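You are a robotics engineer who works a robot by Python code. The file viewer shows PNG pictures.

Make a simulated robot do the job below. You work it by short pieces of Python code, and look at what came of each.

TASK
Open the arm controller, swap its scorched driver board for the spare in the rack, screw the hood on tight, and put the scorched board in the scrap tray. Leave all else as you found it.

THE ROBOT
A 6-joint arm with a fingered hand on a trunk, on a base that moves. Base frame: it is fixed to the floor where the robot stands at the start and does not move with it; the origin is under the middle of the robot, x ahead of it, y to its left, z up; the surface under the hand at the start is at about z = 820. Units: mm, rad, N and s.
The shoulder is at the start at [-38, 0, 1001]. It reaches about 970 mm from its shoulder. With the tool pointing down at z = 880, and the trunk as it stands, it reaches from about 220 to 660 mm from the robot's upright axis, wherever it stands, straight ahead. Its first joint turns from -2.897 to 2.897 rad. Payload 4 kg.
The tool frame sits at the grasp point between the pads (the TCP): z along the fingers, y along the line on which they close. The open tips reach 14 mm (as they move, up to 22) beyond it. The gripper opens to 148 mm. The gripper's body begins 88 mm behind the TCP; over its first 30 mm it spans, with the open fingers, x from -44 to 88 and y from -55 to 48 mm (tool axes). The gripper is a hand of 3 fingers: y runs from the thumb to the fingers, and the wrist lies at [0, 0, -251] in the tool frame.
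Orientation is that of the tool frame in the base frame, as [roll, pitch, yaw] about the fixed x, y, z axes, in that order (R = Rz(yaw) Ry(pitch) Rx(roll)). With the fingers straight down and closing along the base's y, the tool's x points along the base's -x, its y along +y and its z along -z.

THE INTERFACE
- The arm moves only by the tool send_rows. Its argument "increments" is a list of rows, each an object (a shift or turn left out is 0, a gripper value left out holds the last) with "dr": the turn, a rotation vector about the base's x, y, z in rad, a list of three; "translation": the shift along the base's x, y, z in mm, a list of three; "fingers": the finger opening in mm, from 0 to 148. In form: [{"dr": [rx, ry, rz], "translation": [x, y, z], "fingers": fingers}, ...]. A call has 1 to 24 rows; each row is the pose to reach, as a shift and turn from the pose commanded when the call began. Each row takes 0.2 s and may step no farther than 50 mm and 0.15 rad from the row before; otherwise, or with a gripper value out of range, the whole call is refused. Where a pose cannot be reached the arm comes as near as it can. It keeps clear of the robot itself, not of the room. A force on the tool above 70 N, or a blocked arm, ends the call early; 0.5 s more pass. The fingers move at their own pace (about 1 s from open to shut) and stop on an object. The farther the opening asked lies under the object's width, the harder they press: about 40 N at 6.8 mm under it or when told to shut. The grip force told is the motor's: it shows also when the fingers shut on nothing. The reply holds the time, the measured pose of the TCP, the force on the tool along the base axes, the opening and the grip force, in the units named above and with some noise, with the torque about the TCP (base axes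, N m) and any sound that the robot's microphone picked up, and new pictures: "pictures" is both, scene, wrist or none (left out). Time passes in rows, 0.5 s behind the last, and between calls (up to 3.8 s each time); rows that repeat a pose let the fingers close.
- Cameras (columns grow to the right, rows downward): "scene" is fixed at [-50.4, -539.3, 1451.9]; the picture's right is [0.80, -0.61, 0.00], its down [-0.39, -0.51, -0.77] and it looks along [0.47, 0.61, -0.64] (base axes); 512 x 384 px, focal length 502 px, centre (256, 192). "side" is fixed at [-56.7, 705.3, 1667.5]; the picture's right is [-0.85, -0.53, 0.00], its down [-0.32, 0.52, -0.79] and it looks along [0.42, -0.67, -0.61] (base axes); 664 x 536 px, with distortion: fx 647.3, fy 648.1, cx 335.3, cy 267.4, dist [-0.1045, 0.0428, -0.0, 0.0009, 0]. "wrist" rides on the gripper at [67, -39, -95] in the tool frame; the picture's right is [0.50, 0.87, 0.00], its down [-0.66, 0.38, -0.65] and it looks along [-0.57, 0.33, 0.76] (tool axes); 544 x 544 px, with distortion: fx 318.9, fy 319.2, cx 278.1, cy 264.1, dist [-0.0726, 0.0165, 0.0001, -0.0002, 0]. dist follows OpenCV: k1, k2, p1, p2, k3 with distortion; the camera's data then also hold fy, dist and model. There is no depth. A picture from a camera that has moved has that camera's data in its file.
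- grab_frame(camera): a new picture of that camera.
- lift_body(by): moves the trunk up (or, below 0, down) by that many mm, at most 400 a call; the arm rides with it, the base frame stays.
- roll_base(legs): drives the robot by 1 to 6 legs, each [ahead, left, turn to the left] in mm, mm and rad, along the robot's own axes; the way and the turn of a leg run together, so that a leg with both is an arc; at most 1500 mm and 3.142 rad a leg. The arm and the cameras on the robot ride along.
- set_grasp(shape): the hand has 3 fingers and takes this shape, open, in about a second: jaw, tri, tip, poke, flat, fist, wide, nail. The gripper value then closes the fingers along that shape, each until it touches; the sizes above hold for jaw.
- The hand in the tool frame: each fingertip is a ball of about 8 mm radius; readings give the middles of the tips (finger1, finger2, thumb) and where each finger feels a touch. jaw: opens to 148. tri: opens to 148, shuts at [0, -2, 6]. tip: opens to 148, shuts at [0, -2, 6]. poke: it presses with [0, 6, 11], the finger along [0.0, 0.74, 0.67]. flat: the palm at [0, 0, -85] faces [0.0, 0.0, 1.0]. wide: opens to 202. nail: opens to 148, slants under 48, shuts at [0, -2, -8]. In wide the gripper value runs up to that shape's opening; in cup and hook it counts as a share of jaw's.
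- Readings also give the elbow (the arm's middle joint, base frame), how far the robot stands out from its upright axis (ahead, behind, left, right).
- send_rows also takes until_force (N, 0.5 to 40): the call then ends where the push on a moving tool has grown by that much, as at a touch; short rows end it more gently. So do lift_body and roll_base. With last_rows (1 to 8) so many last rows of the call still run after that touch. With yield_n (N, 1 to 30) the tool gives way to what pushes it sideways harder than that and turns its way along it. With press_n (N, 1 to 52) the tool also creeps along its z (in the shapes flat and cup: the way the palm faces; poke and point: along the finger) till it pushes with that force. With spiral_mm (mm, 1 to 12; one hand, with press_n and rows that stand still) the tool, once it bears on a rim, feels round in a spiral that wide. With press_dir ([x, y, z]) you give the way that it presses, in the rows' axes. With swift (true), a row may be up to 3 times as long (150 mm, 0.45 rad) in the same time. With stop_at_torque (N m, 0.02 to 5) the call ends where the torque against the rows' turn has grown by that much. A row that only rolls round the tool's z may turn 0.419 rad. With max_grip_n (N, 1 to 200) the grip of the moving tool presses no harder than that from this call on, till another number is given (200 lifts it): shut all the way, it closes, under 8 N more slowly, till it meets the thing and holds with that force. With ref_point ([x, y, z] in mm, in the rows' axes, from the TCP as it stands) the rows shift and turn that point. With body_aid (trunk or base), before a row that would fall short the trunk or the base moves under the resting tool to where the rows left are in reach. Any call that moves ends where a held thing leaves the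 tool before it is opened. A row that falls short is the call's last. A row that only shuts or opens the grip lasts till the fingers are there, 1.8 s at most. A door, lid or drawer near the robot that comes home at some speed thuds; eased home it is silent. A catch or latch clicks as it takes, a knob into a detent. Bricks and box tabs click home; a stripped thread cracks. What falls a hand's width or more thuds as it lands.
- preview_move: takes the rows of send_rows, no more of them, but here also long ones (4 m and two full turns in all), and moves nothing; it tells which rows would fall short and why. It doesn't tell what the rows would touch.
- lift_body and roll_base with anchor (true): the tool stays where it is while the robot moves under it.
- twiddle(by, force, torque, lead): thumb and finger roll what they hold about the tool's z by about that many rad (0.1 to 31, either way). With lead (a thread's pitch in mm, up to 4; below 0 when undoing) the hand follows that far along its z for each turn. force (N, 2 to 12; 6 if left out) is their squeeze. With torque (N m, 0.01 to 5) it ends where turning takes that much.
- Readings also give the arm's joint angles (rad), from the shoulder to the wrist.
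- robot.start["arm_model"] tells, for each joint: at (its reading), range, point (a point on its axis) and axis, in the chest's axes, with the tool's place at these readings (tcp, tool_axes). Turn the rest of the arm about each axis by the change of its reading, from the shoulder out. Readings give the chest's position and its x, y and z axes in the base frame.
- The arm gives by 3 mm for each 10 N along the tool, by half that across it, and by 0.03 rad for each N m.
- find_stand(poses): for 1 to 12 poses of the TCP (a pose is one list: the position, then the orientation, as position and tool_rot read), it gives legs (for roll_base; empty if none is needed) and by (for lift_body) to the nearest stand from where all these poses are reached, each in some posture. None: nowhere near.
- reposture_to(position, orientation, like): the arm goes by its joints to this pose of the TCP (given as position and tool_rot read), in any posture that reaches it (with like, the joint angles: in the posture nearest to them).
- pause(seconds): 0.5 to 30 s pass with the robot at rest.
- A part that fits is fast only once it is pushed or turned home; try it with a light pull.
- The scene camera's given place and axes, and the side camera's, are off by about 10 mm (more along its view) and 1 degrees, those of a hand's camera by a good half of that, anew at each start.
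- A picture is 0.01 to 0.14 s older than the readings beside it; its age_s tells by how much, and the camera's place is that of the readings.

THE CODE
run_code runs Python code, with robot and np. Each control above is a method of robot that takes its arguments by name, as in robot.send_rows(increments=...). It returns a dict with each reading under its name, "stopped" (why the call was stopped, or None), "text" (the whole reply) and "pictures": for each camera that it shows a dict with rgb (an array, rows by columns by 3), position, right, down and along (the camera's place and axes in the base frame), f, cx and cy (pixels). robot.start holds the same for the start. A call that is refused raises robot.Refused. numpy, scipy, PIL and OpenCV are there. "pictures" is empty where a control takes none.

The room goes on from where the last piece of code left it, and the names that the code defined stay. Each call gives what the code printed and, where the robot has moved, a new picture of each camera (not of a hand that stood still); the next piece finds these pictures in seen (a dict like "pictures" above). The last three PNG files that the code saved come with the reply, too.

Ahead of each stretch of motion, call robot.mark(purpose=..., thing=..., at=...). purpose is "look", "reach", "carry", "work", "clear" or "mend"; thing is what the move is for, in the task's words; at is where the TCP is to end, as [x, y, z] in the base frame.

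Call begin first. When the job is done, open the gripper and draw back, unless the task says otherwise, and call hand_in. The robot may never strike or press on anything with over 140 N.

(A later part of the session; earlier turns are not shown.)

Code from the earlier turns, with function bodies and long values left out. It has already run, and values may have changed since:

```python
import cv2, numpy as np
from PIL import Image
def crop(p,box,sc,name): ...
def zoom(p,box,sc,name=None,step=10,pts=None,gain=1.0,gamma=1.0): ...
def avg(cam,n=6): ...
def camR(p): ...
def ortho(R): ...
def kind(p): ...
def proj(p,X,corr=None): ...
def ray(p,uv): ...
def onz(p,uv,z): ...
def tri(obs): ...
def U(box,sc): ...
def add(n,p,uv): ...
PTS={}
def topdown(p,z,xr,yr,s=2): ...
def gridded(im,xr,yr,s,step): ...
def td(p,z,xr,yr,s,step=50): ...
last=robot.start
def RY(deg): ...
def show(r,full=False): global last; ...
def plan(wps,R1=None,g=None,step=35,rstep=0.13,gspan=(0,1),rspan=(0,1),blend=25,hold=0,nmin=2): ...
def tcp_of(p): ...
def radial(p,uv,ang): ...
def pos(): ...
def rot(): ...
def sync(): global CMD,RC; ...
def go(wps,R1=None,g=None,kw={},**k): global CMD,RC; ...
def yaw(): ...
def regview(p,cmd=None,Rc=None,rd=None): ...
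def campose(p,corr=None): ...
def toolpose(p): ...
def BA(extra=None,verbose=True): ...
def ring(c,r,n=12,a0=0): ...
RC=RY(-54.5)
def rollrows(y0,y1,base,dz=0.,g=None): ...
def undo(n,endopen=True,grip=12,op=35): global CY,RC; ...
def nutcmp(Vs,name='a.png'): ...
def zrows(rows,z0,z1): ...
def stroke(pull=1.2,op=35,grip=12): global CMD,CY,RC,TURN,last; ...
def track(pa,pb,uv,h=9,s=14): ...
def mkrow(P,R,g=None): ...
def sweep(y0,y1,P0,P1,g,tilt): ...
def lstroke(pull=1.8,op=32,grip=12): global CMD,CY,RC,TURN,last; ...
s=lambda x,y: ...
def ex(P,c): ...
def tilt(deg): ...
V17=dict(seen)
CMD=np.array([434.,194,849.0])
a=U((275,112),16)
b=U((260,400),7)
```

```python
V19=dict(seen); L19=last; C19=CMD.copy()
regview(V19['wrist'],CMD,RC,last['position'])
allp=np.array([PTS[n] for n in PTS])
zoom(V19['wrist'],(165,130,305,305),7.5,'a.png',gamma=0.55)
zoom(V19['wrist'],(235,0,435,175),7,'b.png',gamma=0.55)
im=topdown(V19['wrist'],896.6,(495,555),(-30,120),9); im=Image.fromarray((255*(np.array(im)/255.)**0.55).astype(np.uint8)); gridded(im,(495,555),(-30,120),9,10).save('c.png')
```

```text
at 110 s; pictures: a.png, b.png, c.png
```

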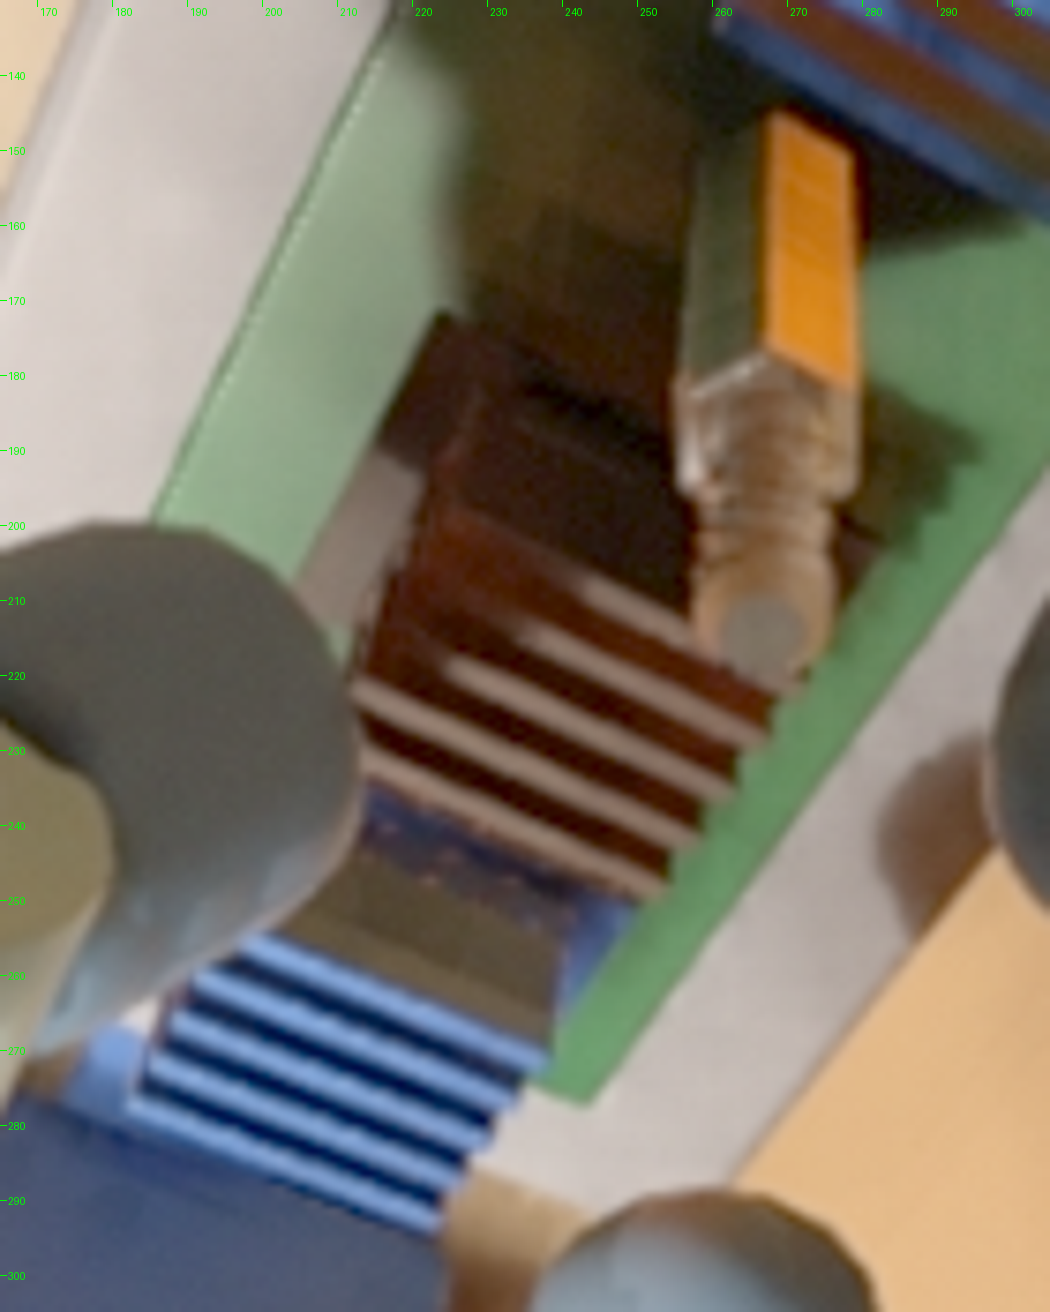

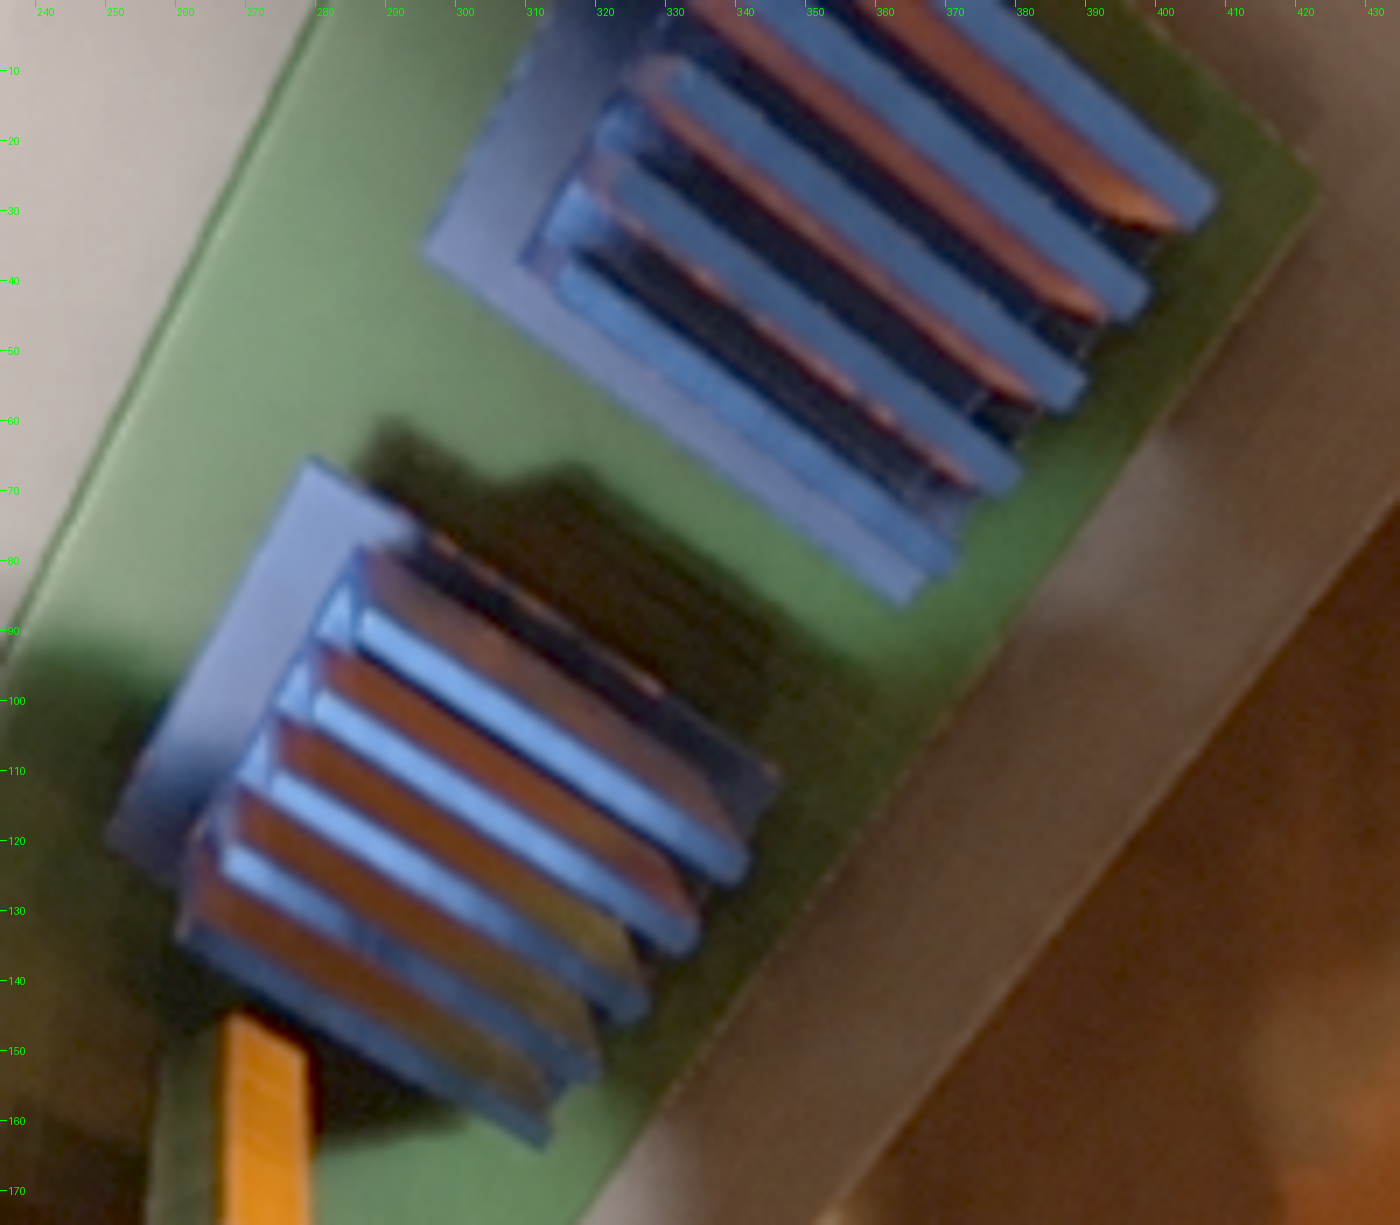

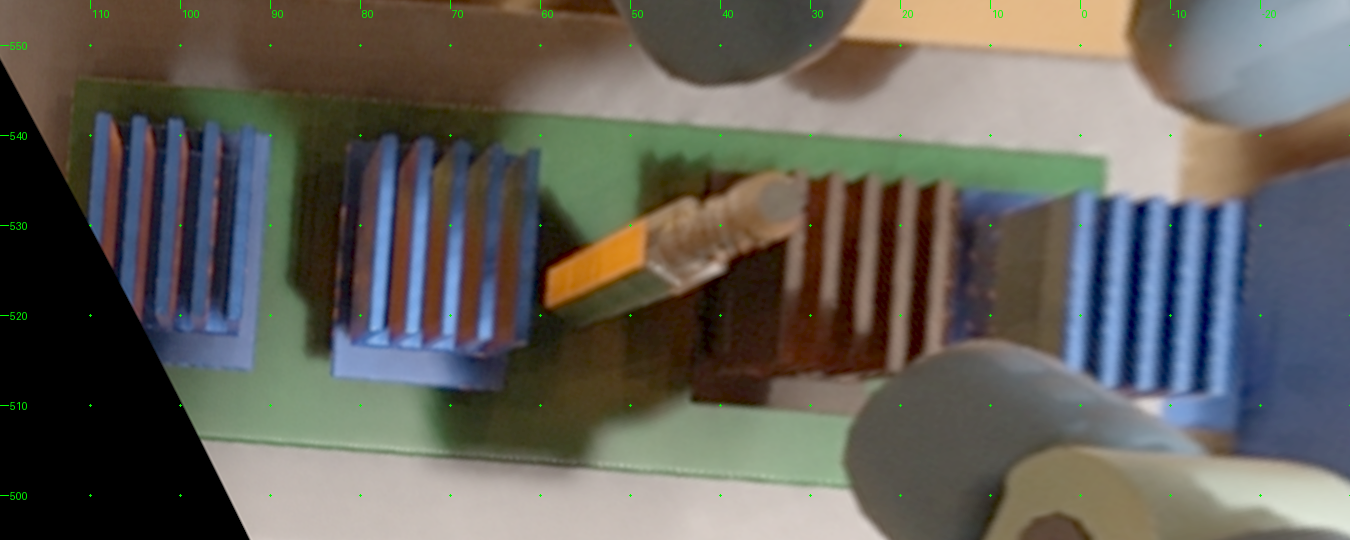

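```python
SC=np.array([524.8,23.7,896.7]); nvec=np.array([0.997,-0.078,0])
PG=SC+7.5*nvec; PG[2]=898.3
robot.mark(purpose='reach',thing="the scorched driver board",at=PG.round(1).tolist())
rows=[mkrow(np.r_[PG[:2],z],RY(-94.5),47) for z in (920,915,910,906,902.5,900,898.3)]
r=show(robot.send_rows(increments=rows,until_force=3))
if not r['stopped']: CMD=PG.copy(); RC=RY(-94.5)
```

```text
t 111.7 pos [533.2, 23.5, 897.4] rv [  0.3   0.  -94.2] F [0.5, -0.9, -0.1] T [0.0, -0.03, 0.0] gap 46.2 gf 0.0 stop None
    {'fingertips': [[27.3, 16.0, 5.8], [-27.0, 16.9, 5.5], [0.0, -31.6, 5.7]], "joints allow a turn about the tool's z of": [2.793, -3.142]}
at 112 s; pictures: scene, wrist, side
```

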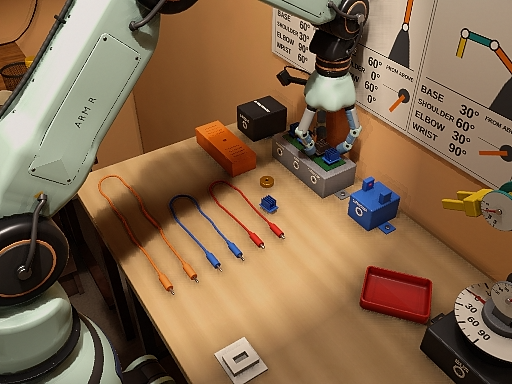

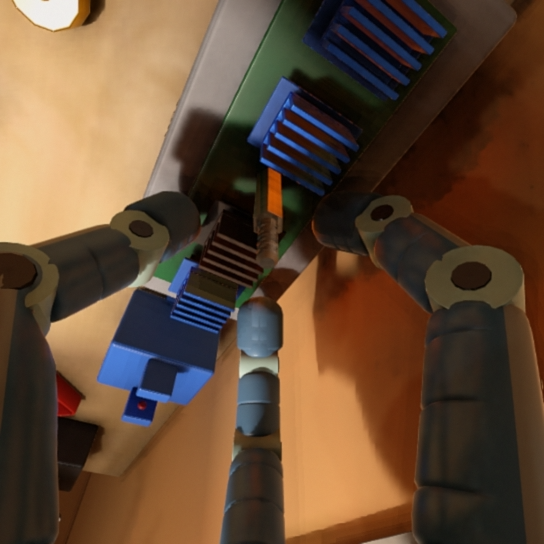

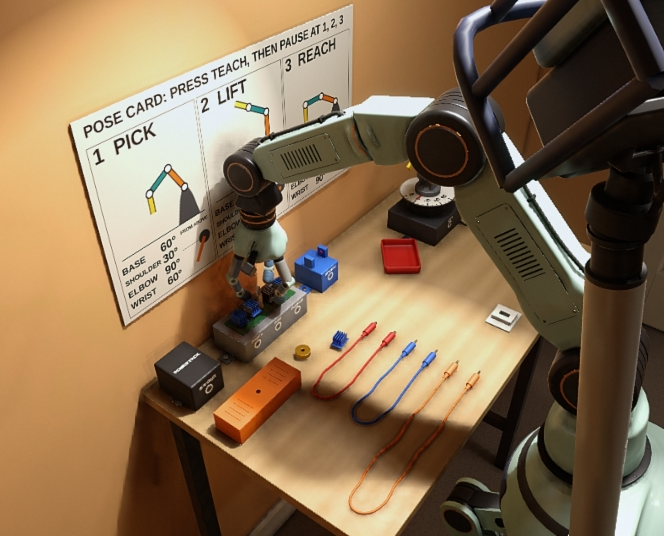

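```python
V20=dict(seen); L20=last; C20=CMD.copy()
regview(V20['wrist'],CMD,RC,last['position'])
def tdg(p,z,xr,yr,s,step=10,gam=0.55):
    im=topdown(p,z,xr,yr,s); im=Image.fromarray((255*(np.array(im)/255.)**gam).astype(np.uint8)); return gridded(im,xr,yr,s,step)
tdg(V20['wrist'],896.7,(495,555),(-30,120),9).save('a.png')
r=show(robot.send_rows(increments=[{'fingers':30},{'fingers':6},{'fingers':6}],max_grip_n=18))
```

```text
t 113.2 pos [532.1, 22.1, 895.5] rv [ -0.1   0.1 -94.7] F [-4.7, -0.4, -0.2] T [-0.04, 0.06, 0.01] gap 32.3 gf 18.1 stop None
    {'mean force': [-2.19, -0.17, -0.12], 'fingertips': [[12.8, 7.9, 1.9], [-14.4, 7.9, 1.6], [-0.4, -22.5, 5.3]], 'touch': [[9.1, 4.8, 0.3], [-9.3, 4.2, 1.9], [0.0, -16.1, 5.0]], "joints allow a turn about the tool's z of": [2.793, -3.142]}
at 113 s; pictures: scene, wrist, side, a.png
```

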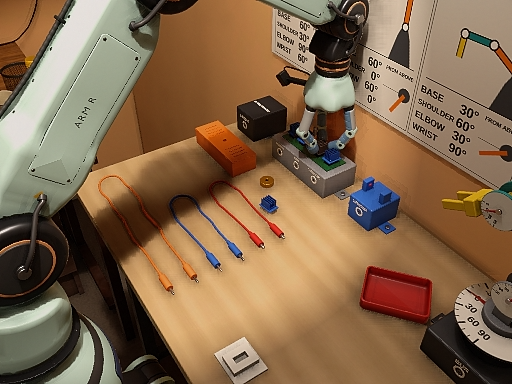

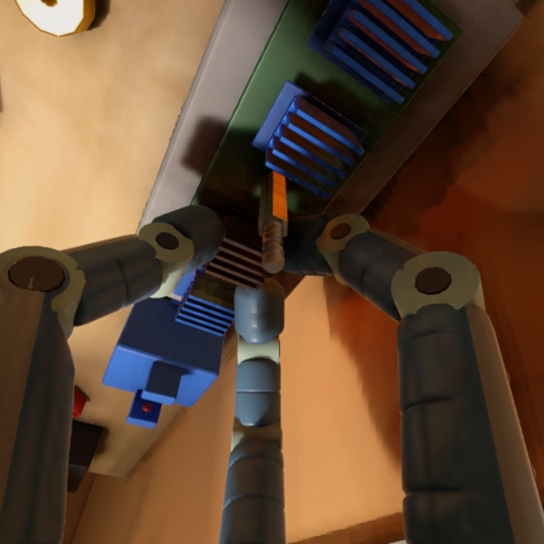

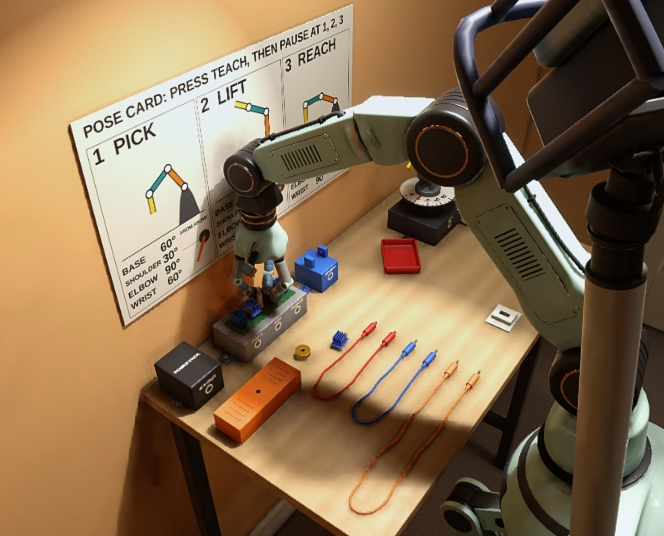

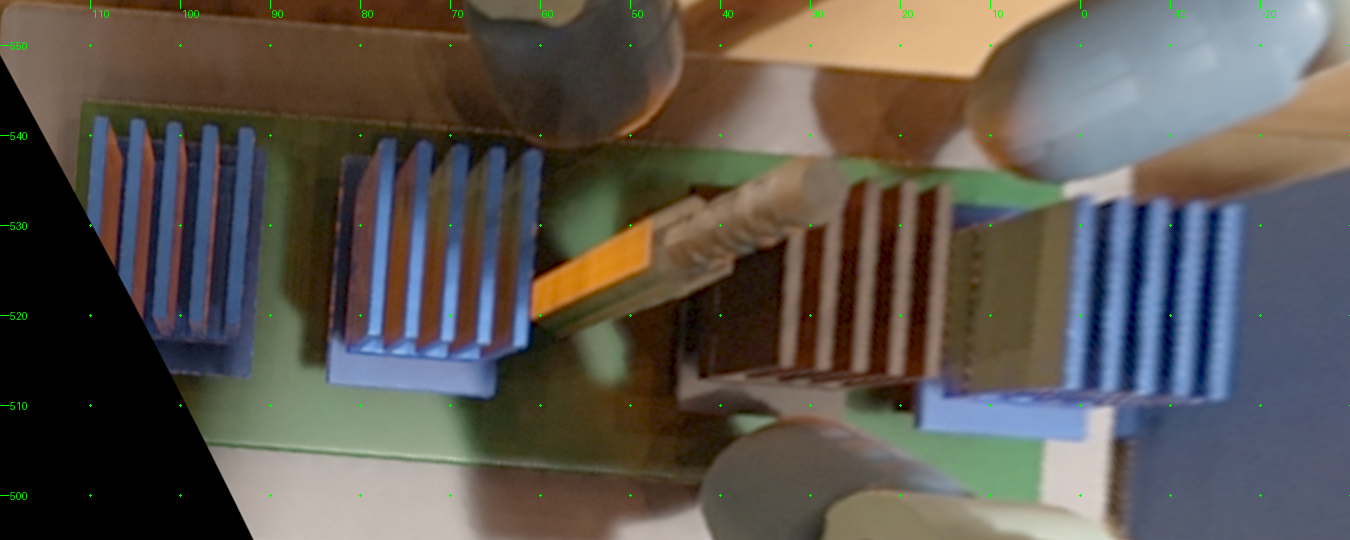

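```python
V21=dict(seen); L21=last
W=Image.new('RGB',(1500,900))
W.paste(zoom(V20['wrist'],(180,180,330,360),5,gamma=0.5),(0,0)); W.paste(zoom(V21['wrist'],(180,180,330,360),5,gamma=0.5),(750,0)); W.save('a.png')
W=Image.new('RGB',(1500,750))
W.paste(zoom(V21['scene'],(295,115,355,175),12.5,gamma=0.5),(0,0)); W.paste(zoom(V21['side'],(235,265,295,325),12.5,gamma=0.5),(750,0)); W.save('b.png')
for uv in [(283,78),(358,148),(322,193),(447,32),(392,98),(99,376),(137,424),(55,5),(84,468),(262,160)]: print(uv,track(V20['wrist'],V21['wrist'],uv))
print(tcp_of(V21['wrist'])[0],tcp_of(V20['wrist'])[0])
```

```text
(283, 78) (array([4.75, 3.75]), 1.0)
(358, 148) (array([5.25, 3.5 ]), 0.85)
(322, 193) (array([-5.25, -2.  ]), 0.71)
(447, 32) (array([5.75, 2.75]), 0.97)
(392, 98) (array([5.5 , 3.25]), 0.96)
(99, 376) (array([5.  , 2.25]), 0.98)
(137, 424) (array([3.  , 1.75]), 1.0)
(55, 5) (array([8.25, 3.75]), 0.98)
(84, 468) (array([5.  , 1.25]), 1.0)
(262, 160) (array([4.75, 3.75]), 0.99)
[531.48750447  23.62890607 896.33352031] [533.77302553  24.28801405 896.99062368]
at 113 s; pictures: a.png, b.png
```

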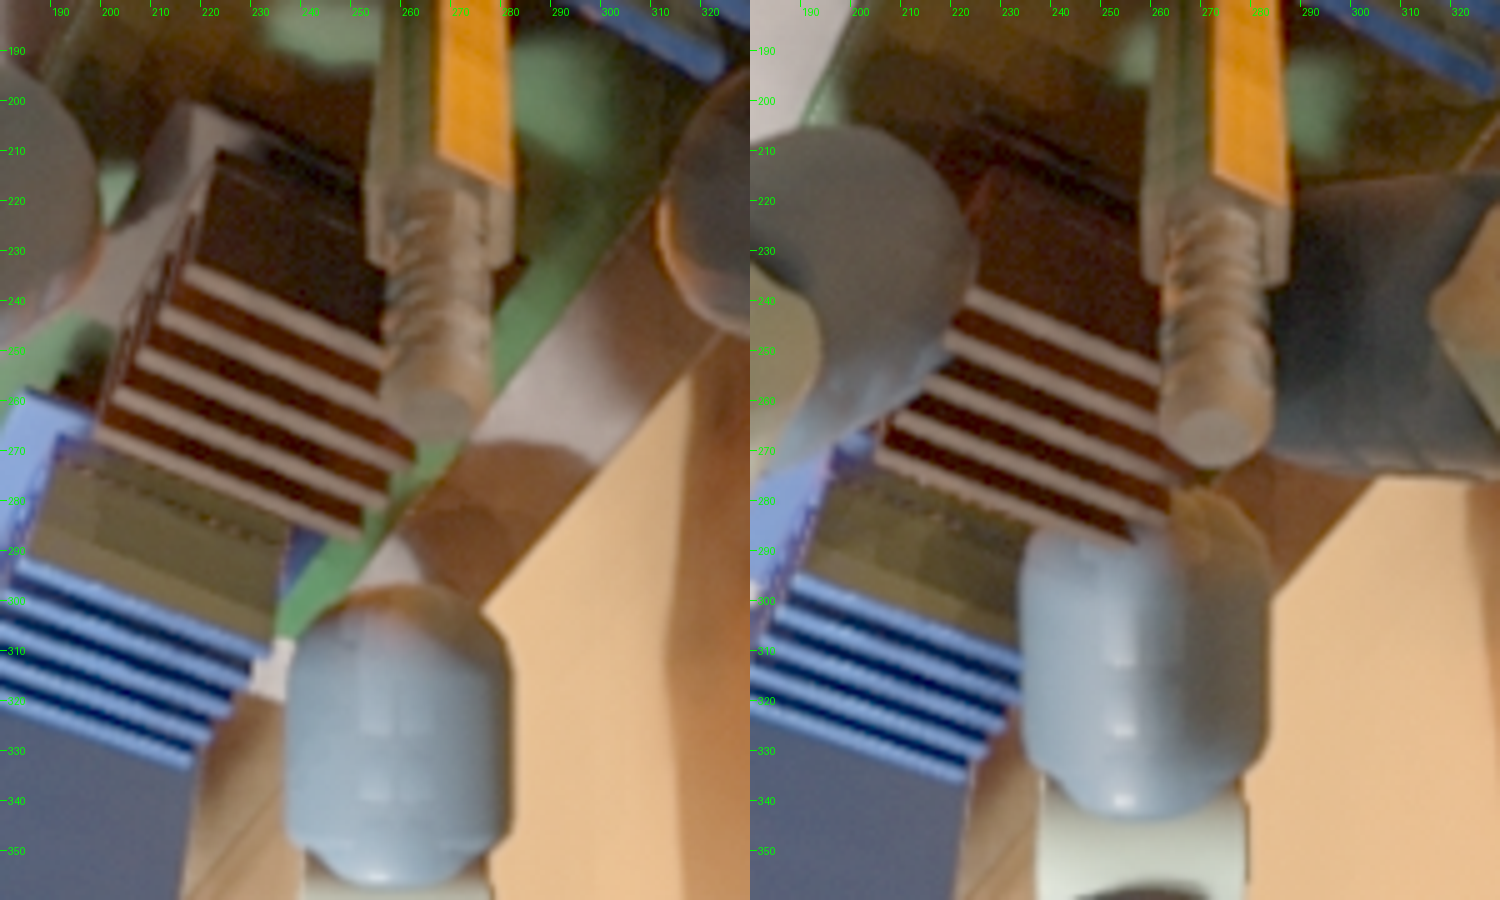

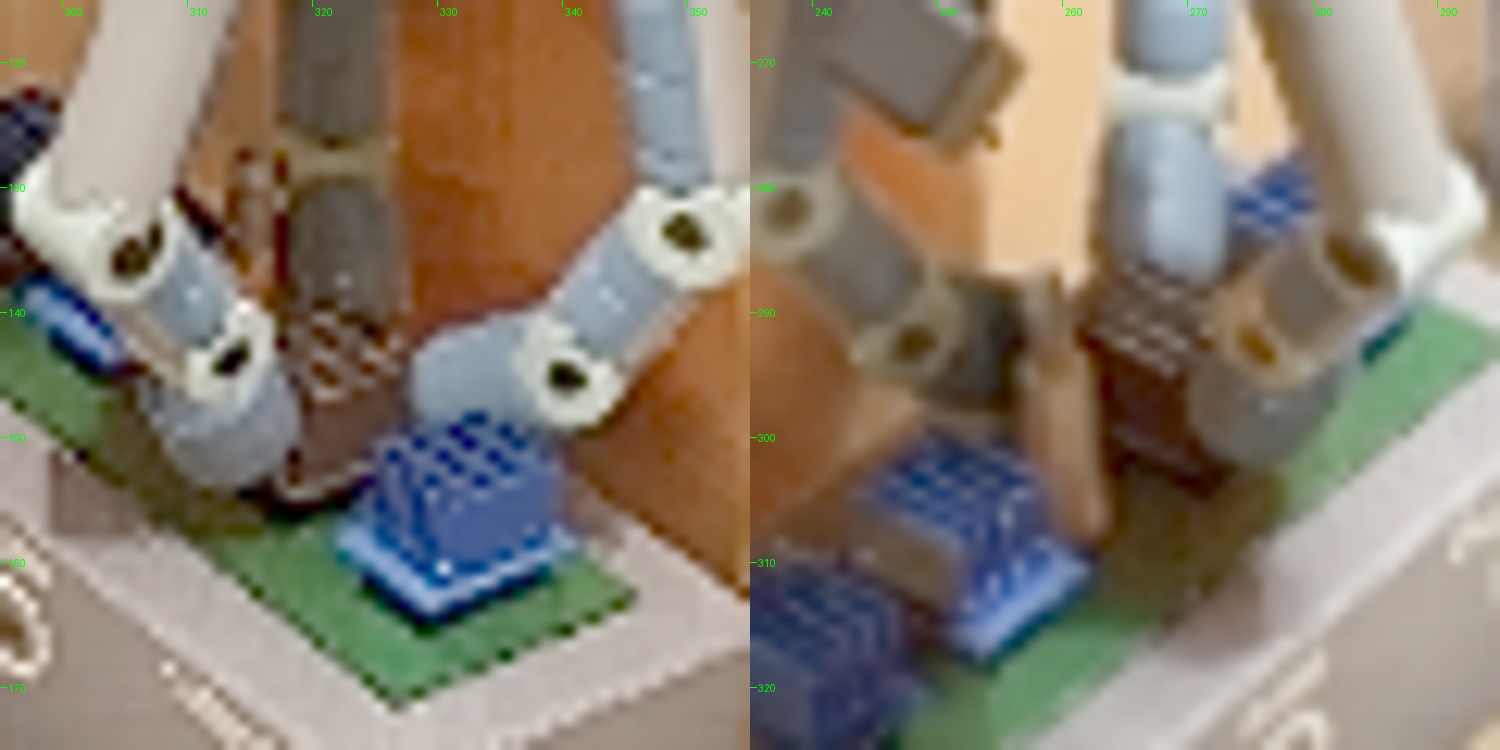

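```python
robot.mark(purpose='work',thing="the scorched driver board (pull out)",at=[531,23.2,914])
dz=[1,2.5,4,5.5,7,9,11,13.5,16]
r=show(robot.send_rows(increments=[{'translation':[-1.3,0.1,z]} for z in dz],until_force=22))
if not r['stopped']: CMD+=[-1.3,0.1,16]
print(r['text'])
```

```text
t 115.5 pos [531.8, 24.7, 915.1] rv [  0.   -0.1 -94.7] F [-1.2, 0.3, 0.3] T [0.03, 0.02, 0.03] gap 31.4 gf 18.2 stop None
    {'fingertips': [[14.6, 7.6, 2.0], [-14.4, 7.9, 1.6], [0.4, -20.5, 5.1]], 'touch': [[9.1, 6.5, 1.6], [-9.4, 5.9, 1.8], [0.4, -15.5, 4.7]], "joints allow a turn about the tool's z of": [2.793, -3.142], 'heard': 'pop'}
t: 115.5
position: [531.8, 24.7, 915.1]
tool_rot: [3.14, 0.001, 1.488]
force: [-1.2, 0.3, 0.3]
wrist_torque: [0.03, 0.02, 0.03]
finger_gap: 31.4
finger_force: 18.2
shape: tip
fingertips: [[14.6, 7.6, 2.0], [-14.4, 7.9, 1.6], [0.4, -20.5, 5.1]]
touch: [[9.1, 6.5, 1.6], [-9.4, 5.9, 1.8], [0.4, -15.5, 4.7]]
joint angles: [-0.045, 0.407, 0.0, 1.435, -0.009, 1.1, 0.129]
elbow: [206.8, 9.4, 1288.4]
joints allow a turn about the tool's z of: [2.793, -3.142]
trunk travel left (down, up): [-150.0, 167.0]
robot x, y, heading: [-0.7, 1.4, 0.005]
stands out: [581.0, 316.0, 357.0, 260.0]
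chest position: [-67.4, -0.1, 1006.4]
chest axes: [[0.9806, 0.0, -0.1961], [0.0, 1.0, 0.0], [0.1961, 0.0, 0.9806]]
heard: pop
at 116 s; pictures: scene, wrist, side
```

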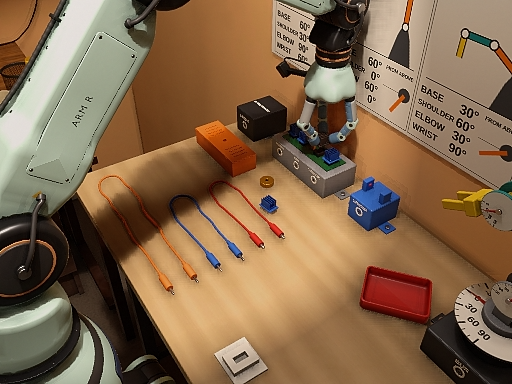

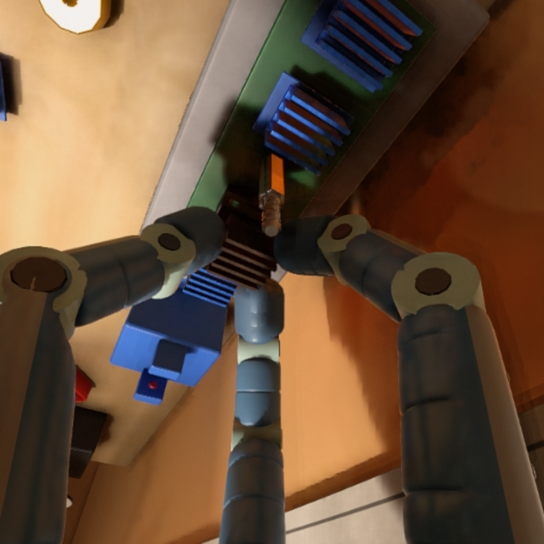

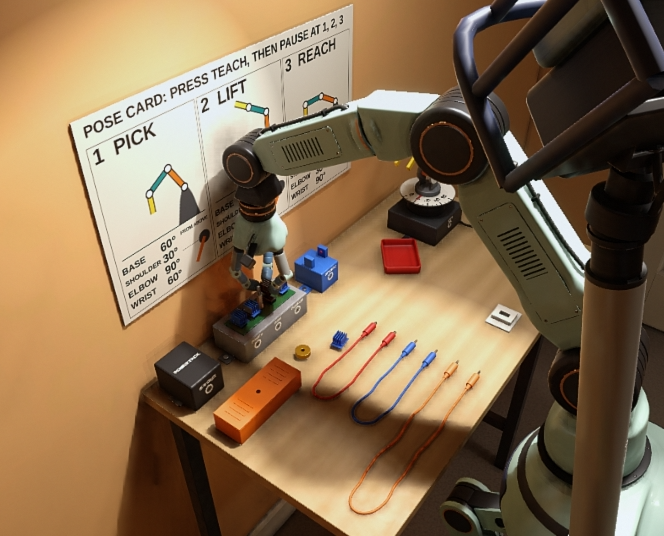

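```python
V22=dict(seen); L22=last; C22=CMD.copy()
robot.mark(purpose='carry',thing="the scorched driver board (set aside till the hood is on)",at=[416,-65,843])
go([[530,23,938],[480,-15,935],[416,-65,905],[416,-65,850]],RY(-60),None,rspan=(0.2,0.8),blend=30,step=30)
r=show(robot.send_rows(increments=[{'translation':[0,0,-z]} for z in (2.5,4.5,6,7,8,9,10,11)],until_force=1.5))
```

```text
rows 10
t 117.9 pos [416.9, -63.7, 850.3] rv [ -0.2   0.  -59.9] F [0.7, -0.5, 0.4] T [0.0, -0.04, 0.01] gap 31.1 gf 17.8 stop None
    {'fingertips': [[14.6, 7.6, 2.0], [-14.4, 7.9, 1.6], [0.4, -20.5, 5.1]], 'touch': [[9.2, 5.6, 2.1], [-8.9, 5.9, 2.6], [0.0, -16.0, 4.9]], "joints allow a turn about the tool's z of": [3.665, -2.269]}
t 120.0 pos [417.0, -64.9, 843.2] rv [ -0.3   0.1 -59.9] F [-0.4, 0.0, 0.3] T [0.01, -0.01, -0.01] gap 31.1 gf 18.6 stop stopped in row 8: the force on the tool changed by as much as was asked; the commanded pose now lies on the row's line, as far along as the tool got
    {'fingertips': [[14.6, 7.6, 2.0], [-14.3, 7.4, 2.1], [0.4, -20.5, 5.1]], 'touch': [[8.9, 6.4, 2.2], [-9.0, 5.7, 2.1], [0.8, -16.0, 5.8]], "joints allow a turn about the tool's z of": [3.665, -2.269], 'stopped in row 8': "the force on the tool changed by as much as was asked; the commanded pose now lies on the row's line, as far along as the tool got"}
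at 120 s; pictures: scene, wrist, side
```

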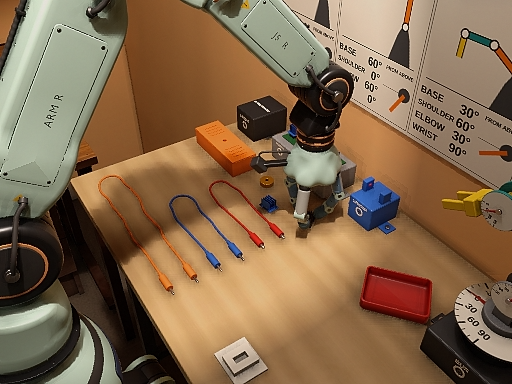

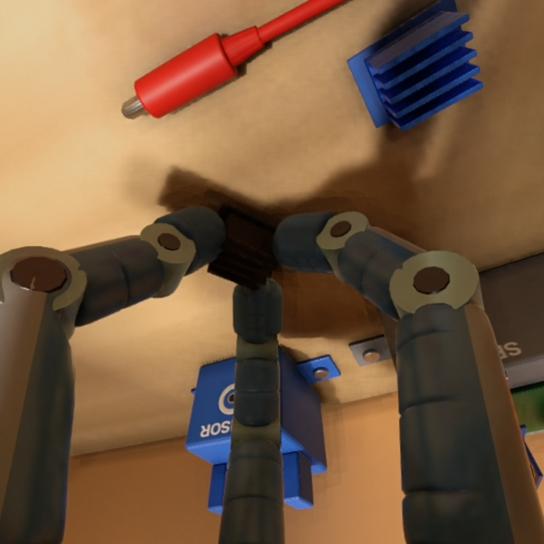

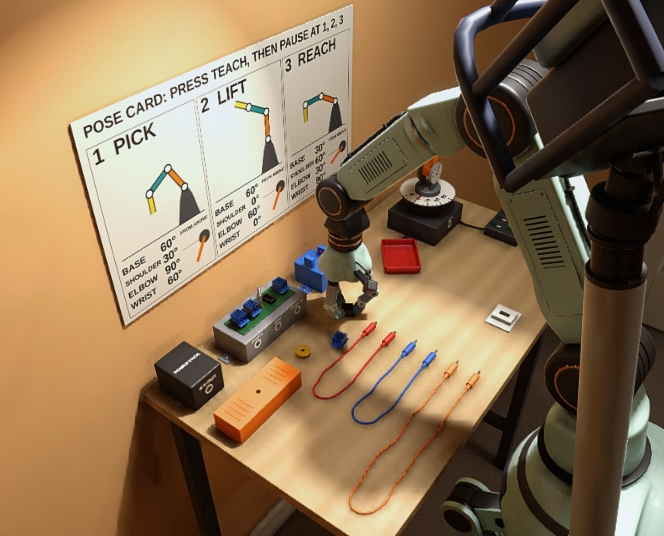

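```python
V23=dict(seen); L23=last
CMD=np.array([416,-65,842.3]); PARK=CMD.copy()
regview(V23['wrist'],CMD,RC,last['position'])
robot.mark(purpose='clear',thing="the scorched driver board",at=[416,-65,868])
r=show(robot.send_rows(increments=[{'fingers':38},{'fingers':48}]))
V24=robot.grab_frame(camera='wrist')['pictures']['wrist']
W=Image.new('RGB',(1500,1000))
W.paste(tdg(V23['wrist'],842.2,(358,408),(-20,30),15,5),(0,0)); W.paste(zoom(V24,(180,180,330,330),5,gamma=0.45),(750,0)); W.save('a.png')
zoom(V23['side'],(235,265,305,335),14,'b.png',gamma=0.6)
```

```text
t 121.5 pos [417.0, -65.0, 842.9] rv [ -0.3   0.1 -59.9] F [0.1, 0.2, 0.2] T [-0.02, 0.01, -0.05] gap 46.7 gf 0.1 stop None
    {'mean force': [-0.18, 0.13, 0.42], 'fingertips': [[25.7, 16.2, 5.4], [-27.0, 15.6, 6.8], [-0.3, -30.8, 6.2]], "joints allow a turn about the tool's z of": [3.665, -2.269]}
at 121 s; pictures: scene, wrist, side, a.png, b.png
```

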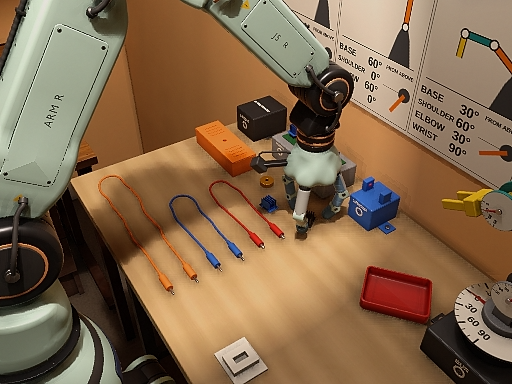

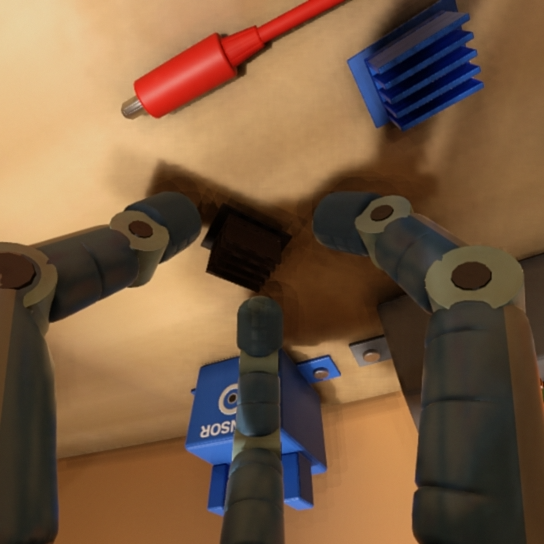

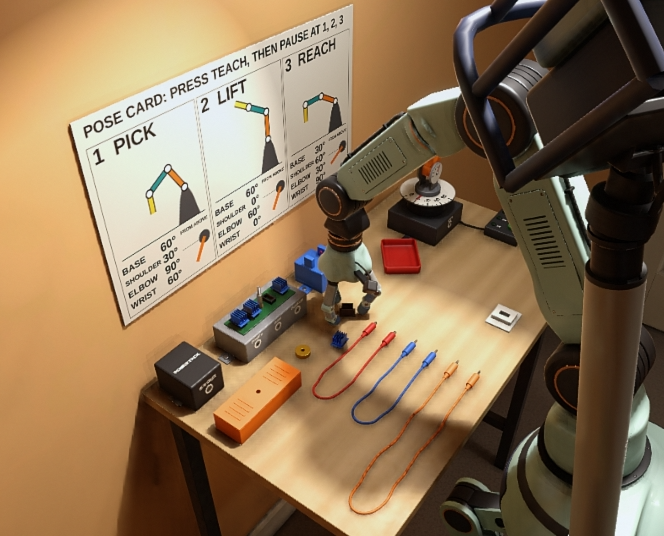

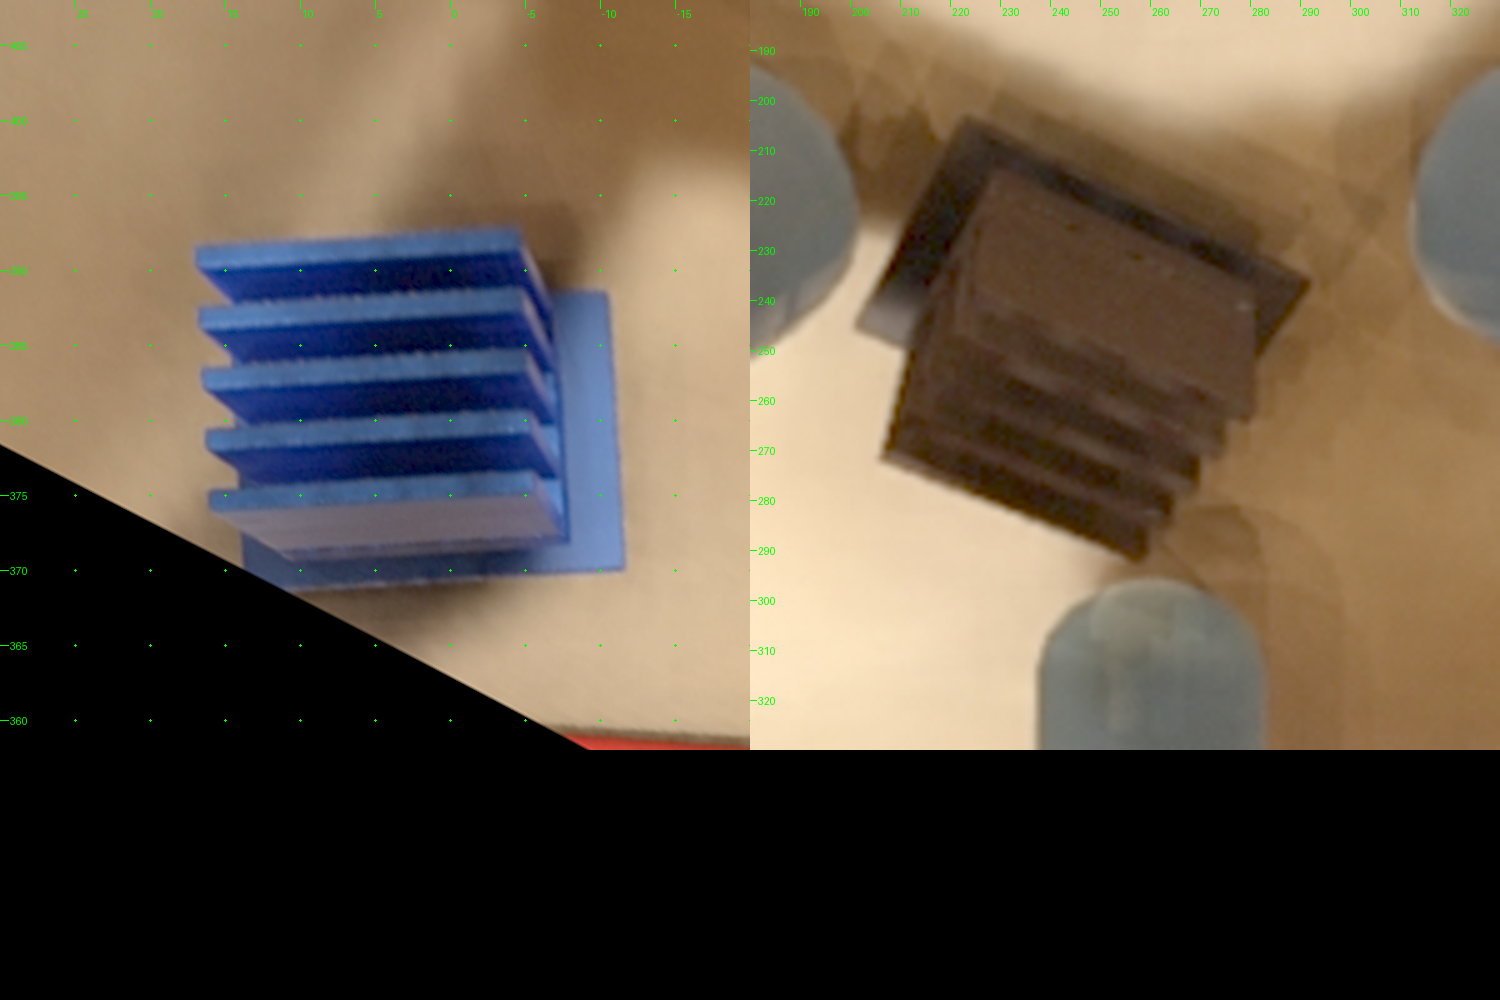

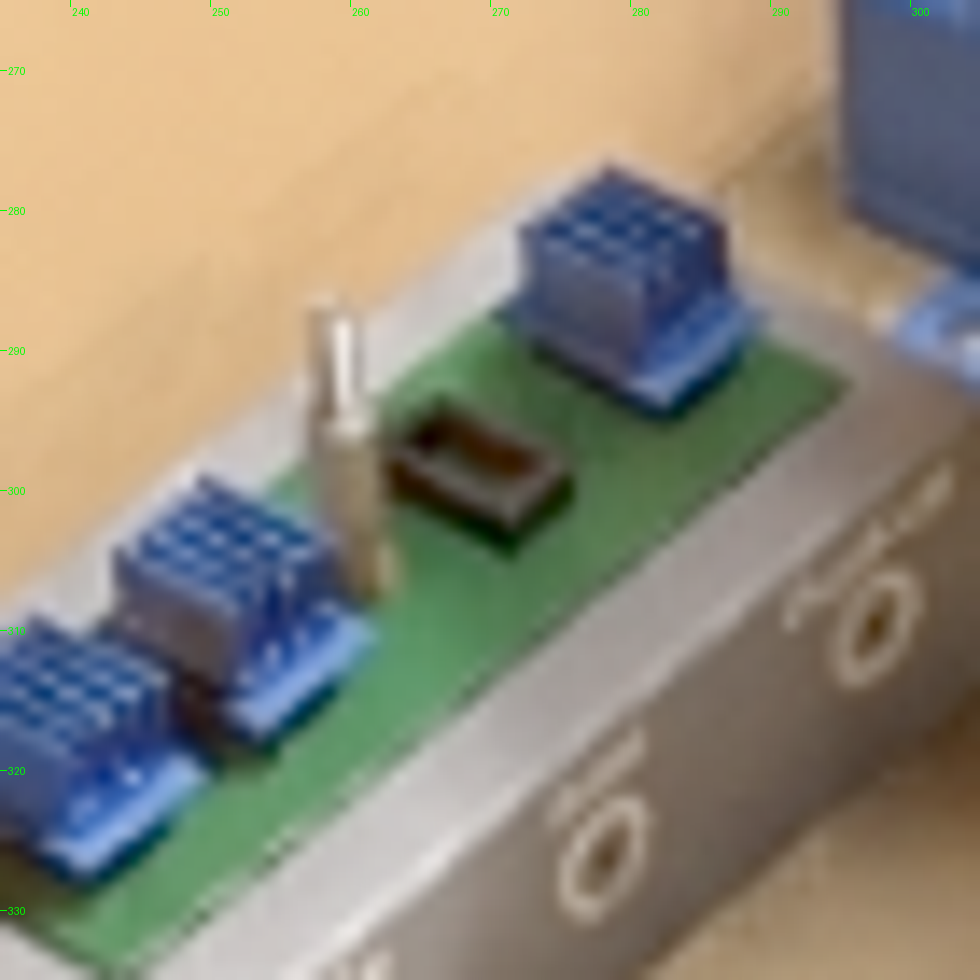

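```python
SP=np.array([383.2,5.5,842.2]); uvec=np.array([-0.056,0.998,0])
PS=SP+6.0*uvec; PS[2]=843.8
robot.mark(purpose='reach',thing="the spare driver board",at=PS.round(1).tolist())
go([[416,-65,876],np.r_[PS[:2],876],PS],RY(3.2),48,rspan=(0.12,0.8),blend=14,step=22,rstep=0.148)
```

```text
rows 13
t 124.4 pos [383.9, 11.7, 843.5] rv [0.3 0.1 3.1] F [0.4, 0.3, -0.2] T [-0.02, 0.01, 0.0] gap 47.3 gf 0.0 stop None
    {'fingertips': [[28.1, 16.0, 6.7], [-28.7, 16.3, 6.2], [-0.3, -30.8, 6.2]], "joints allow a turn about the tool's z of": [4.538, -1.396]}
at 124 s; pictures: scene, wrist, side
```

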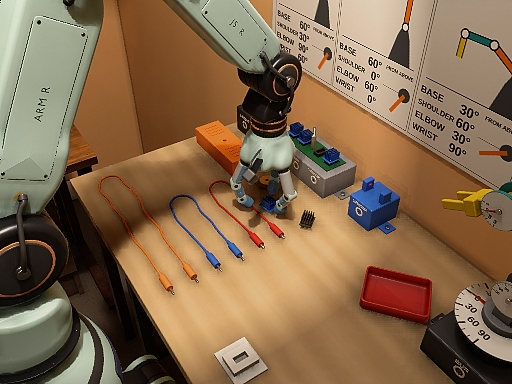

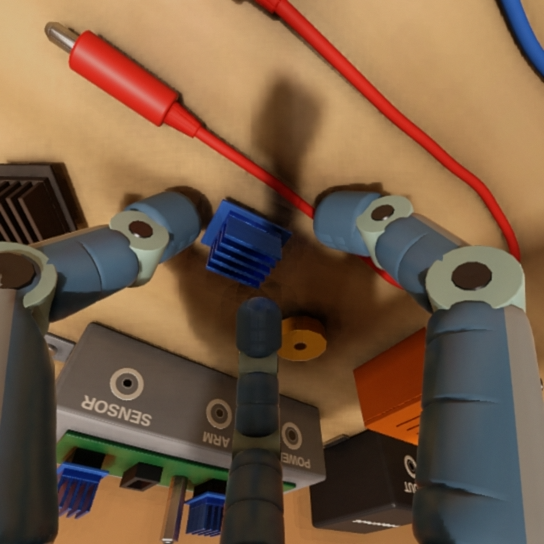

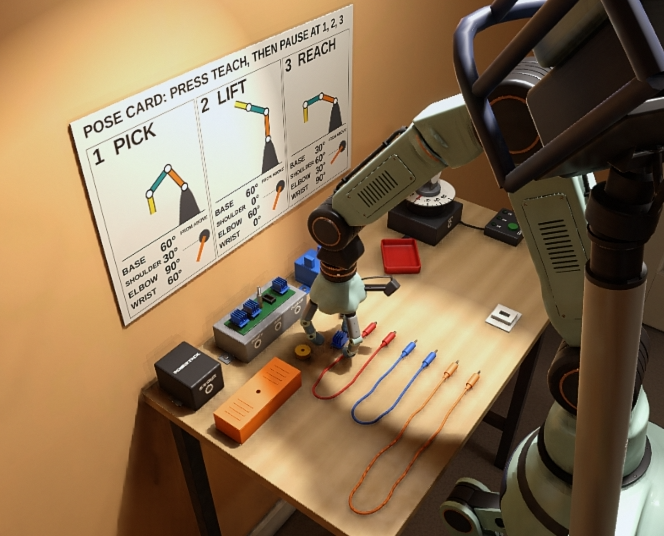

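```python
V25=dict(seen); L25=last
regview(V25['wrist'],CMD,RC,last['position'])
W=Image.new('RGB',(1500,750))
W.paste(zoom(V24,(180,180,330,330),5,gamma=0.45),(0,0)); W.paste(zoom(V25['wrist'],(180,180,330,330),5,gamma=0.6),(750,0)); W.save('a.png')
r=show(robot.send_rows(increments=[{'fingers':36},{'fingers':6},{'fingers':6}],max_grip_n=5))
p=robot.grab_frame(camera='wrist')['pictures']['wrist']
W=Image.new('RGB',(1500,750))
W.paste(zoom(V23['wrist'],(180,180,330,330),5,gamma=0.45),(0,0)); W.paste(zoom(p,(180,180,330,330),5,gamma=0.6),(750,0)); W.save('b.png')
```

```text
t 126.2 pos [383.7, 11.7, 843.6] rv [0.2 0.1 3.1] F [0.2, -0.1, 0.3] T [0.01, -0.01, 0.0] gap 20.5 gf 5.1 stop None
    {'mean force': [0.04, -0.1, 0.23], 'fingertips': [[14.5, 8.7, 4.7], [-14.9, 8.1, 4.8], [-0.8, -16.8, 5.2]], 'touch': [[9.0, 7.7, 5.0], [-8.4, 8.7, 4.8], [-0.6, -11.5, 5.5]], "joints allow a turn about the tool's z of": [4.538, -1.396]}
at 126 s; pictures: scene, wrist, side, a.png, b.png
```

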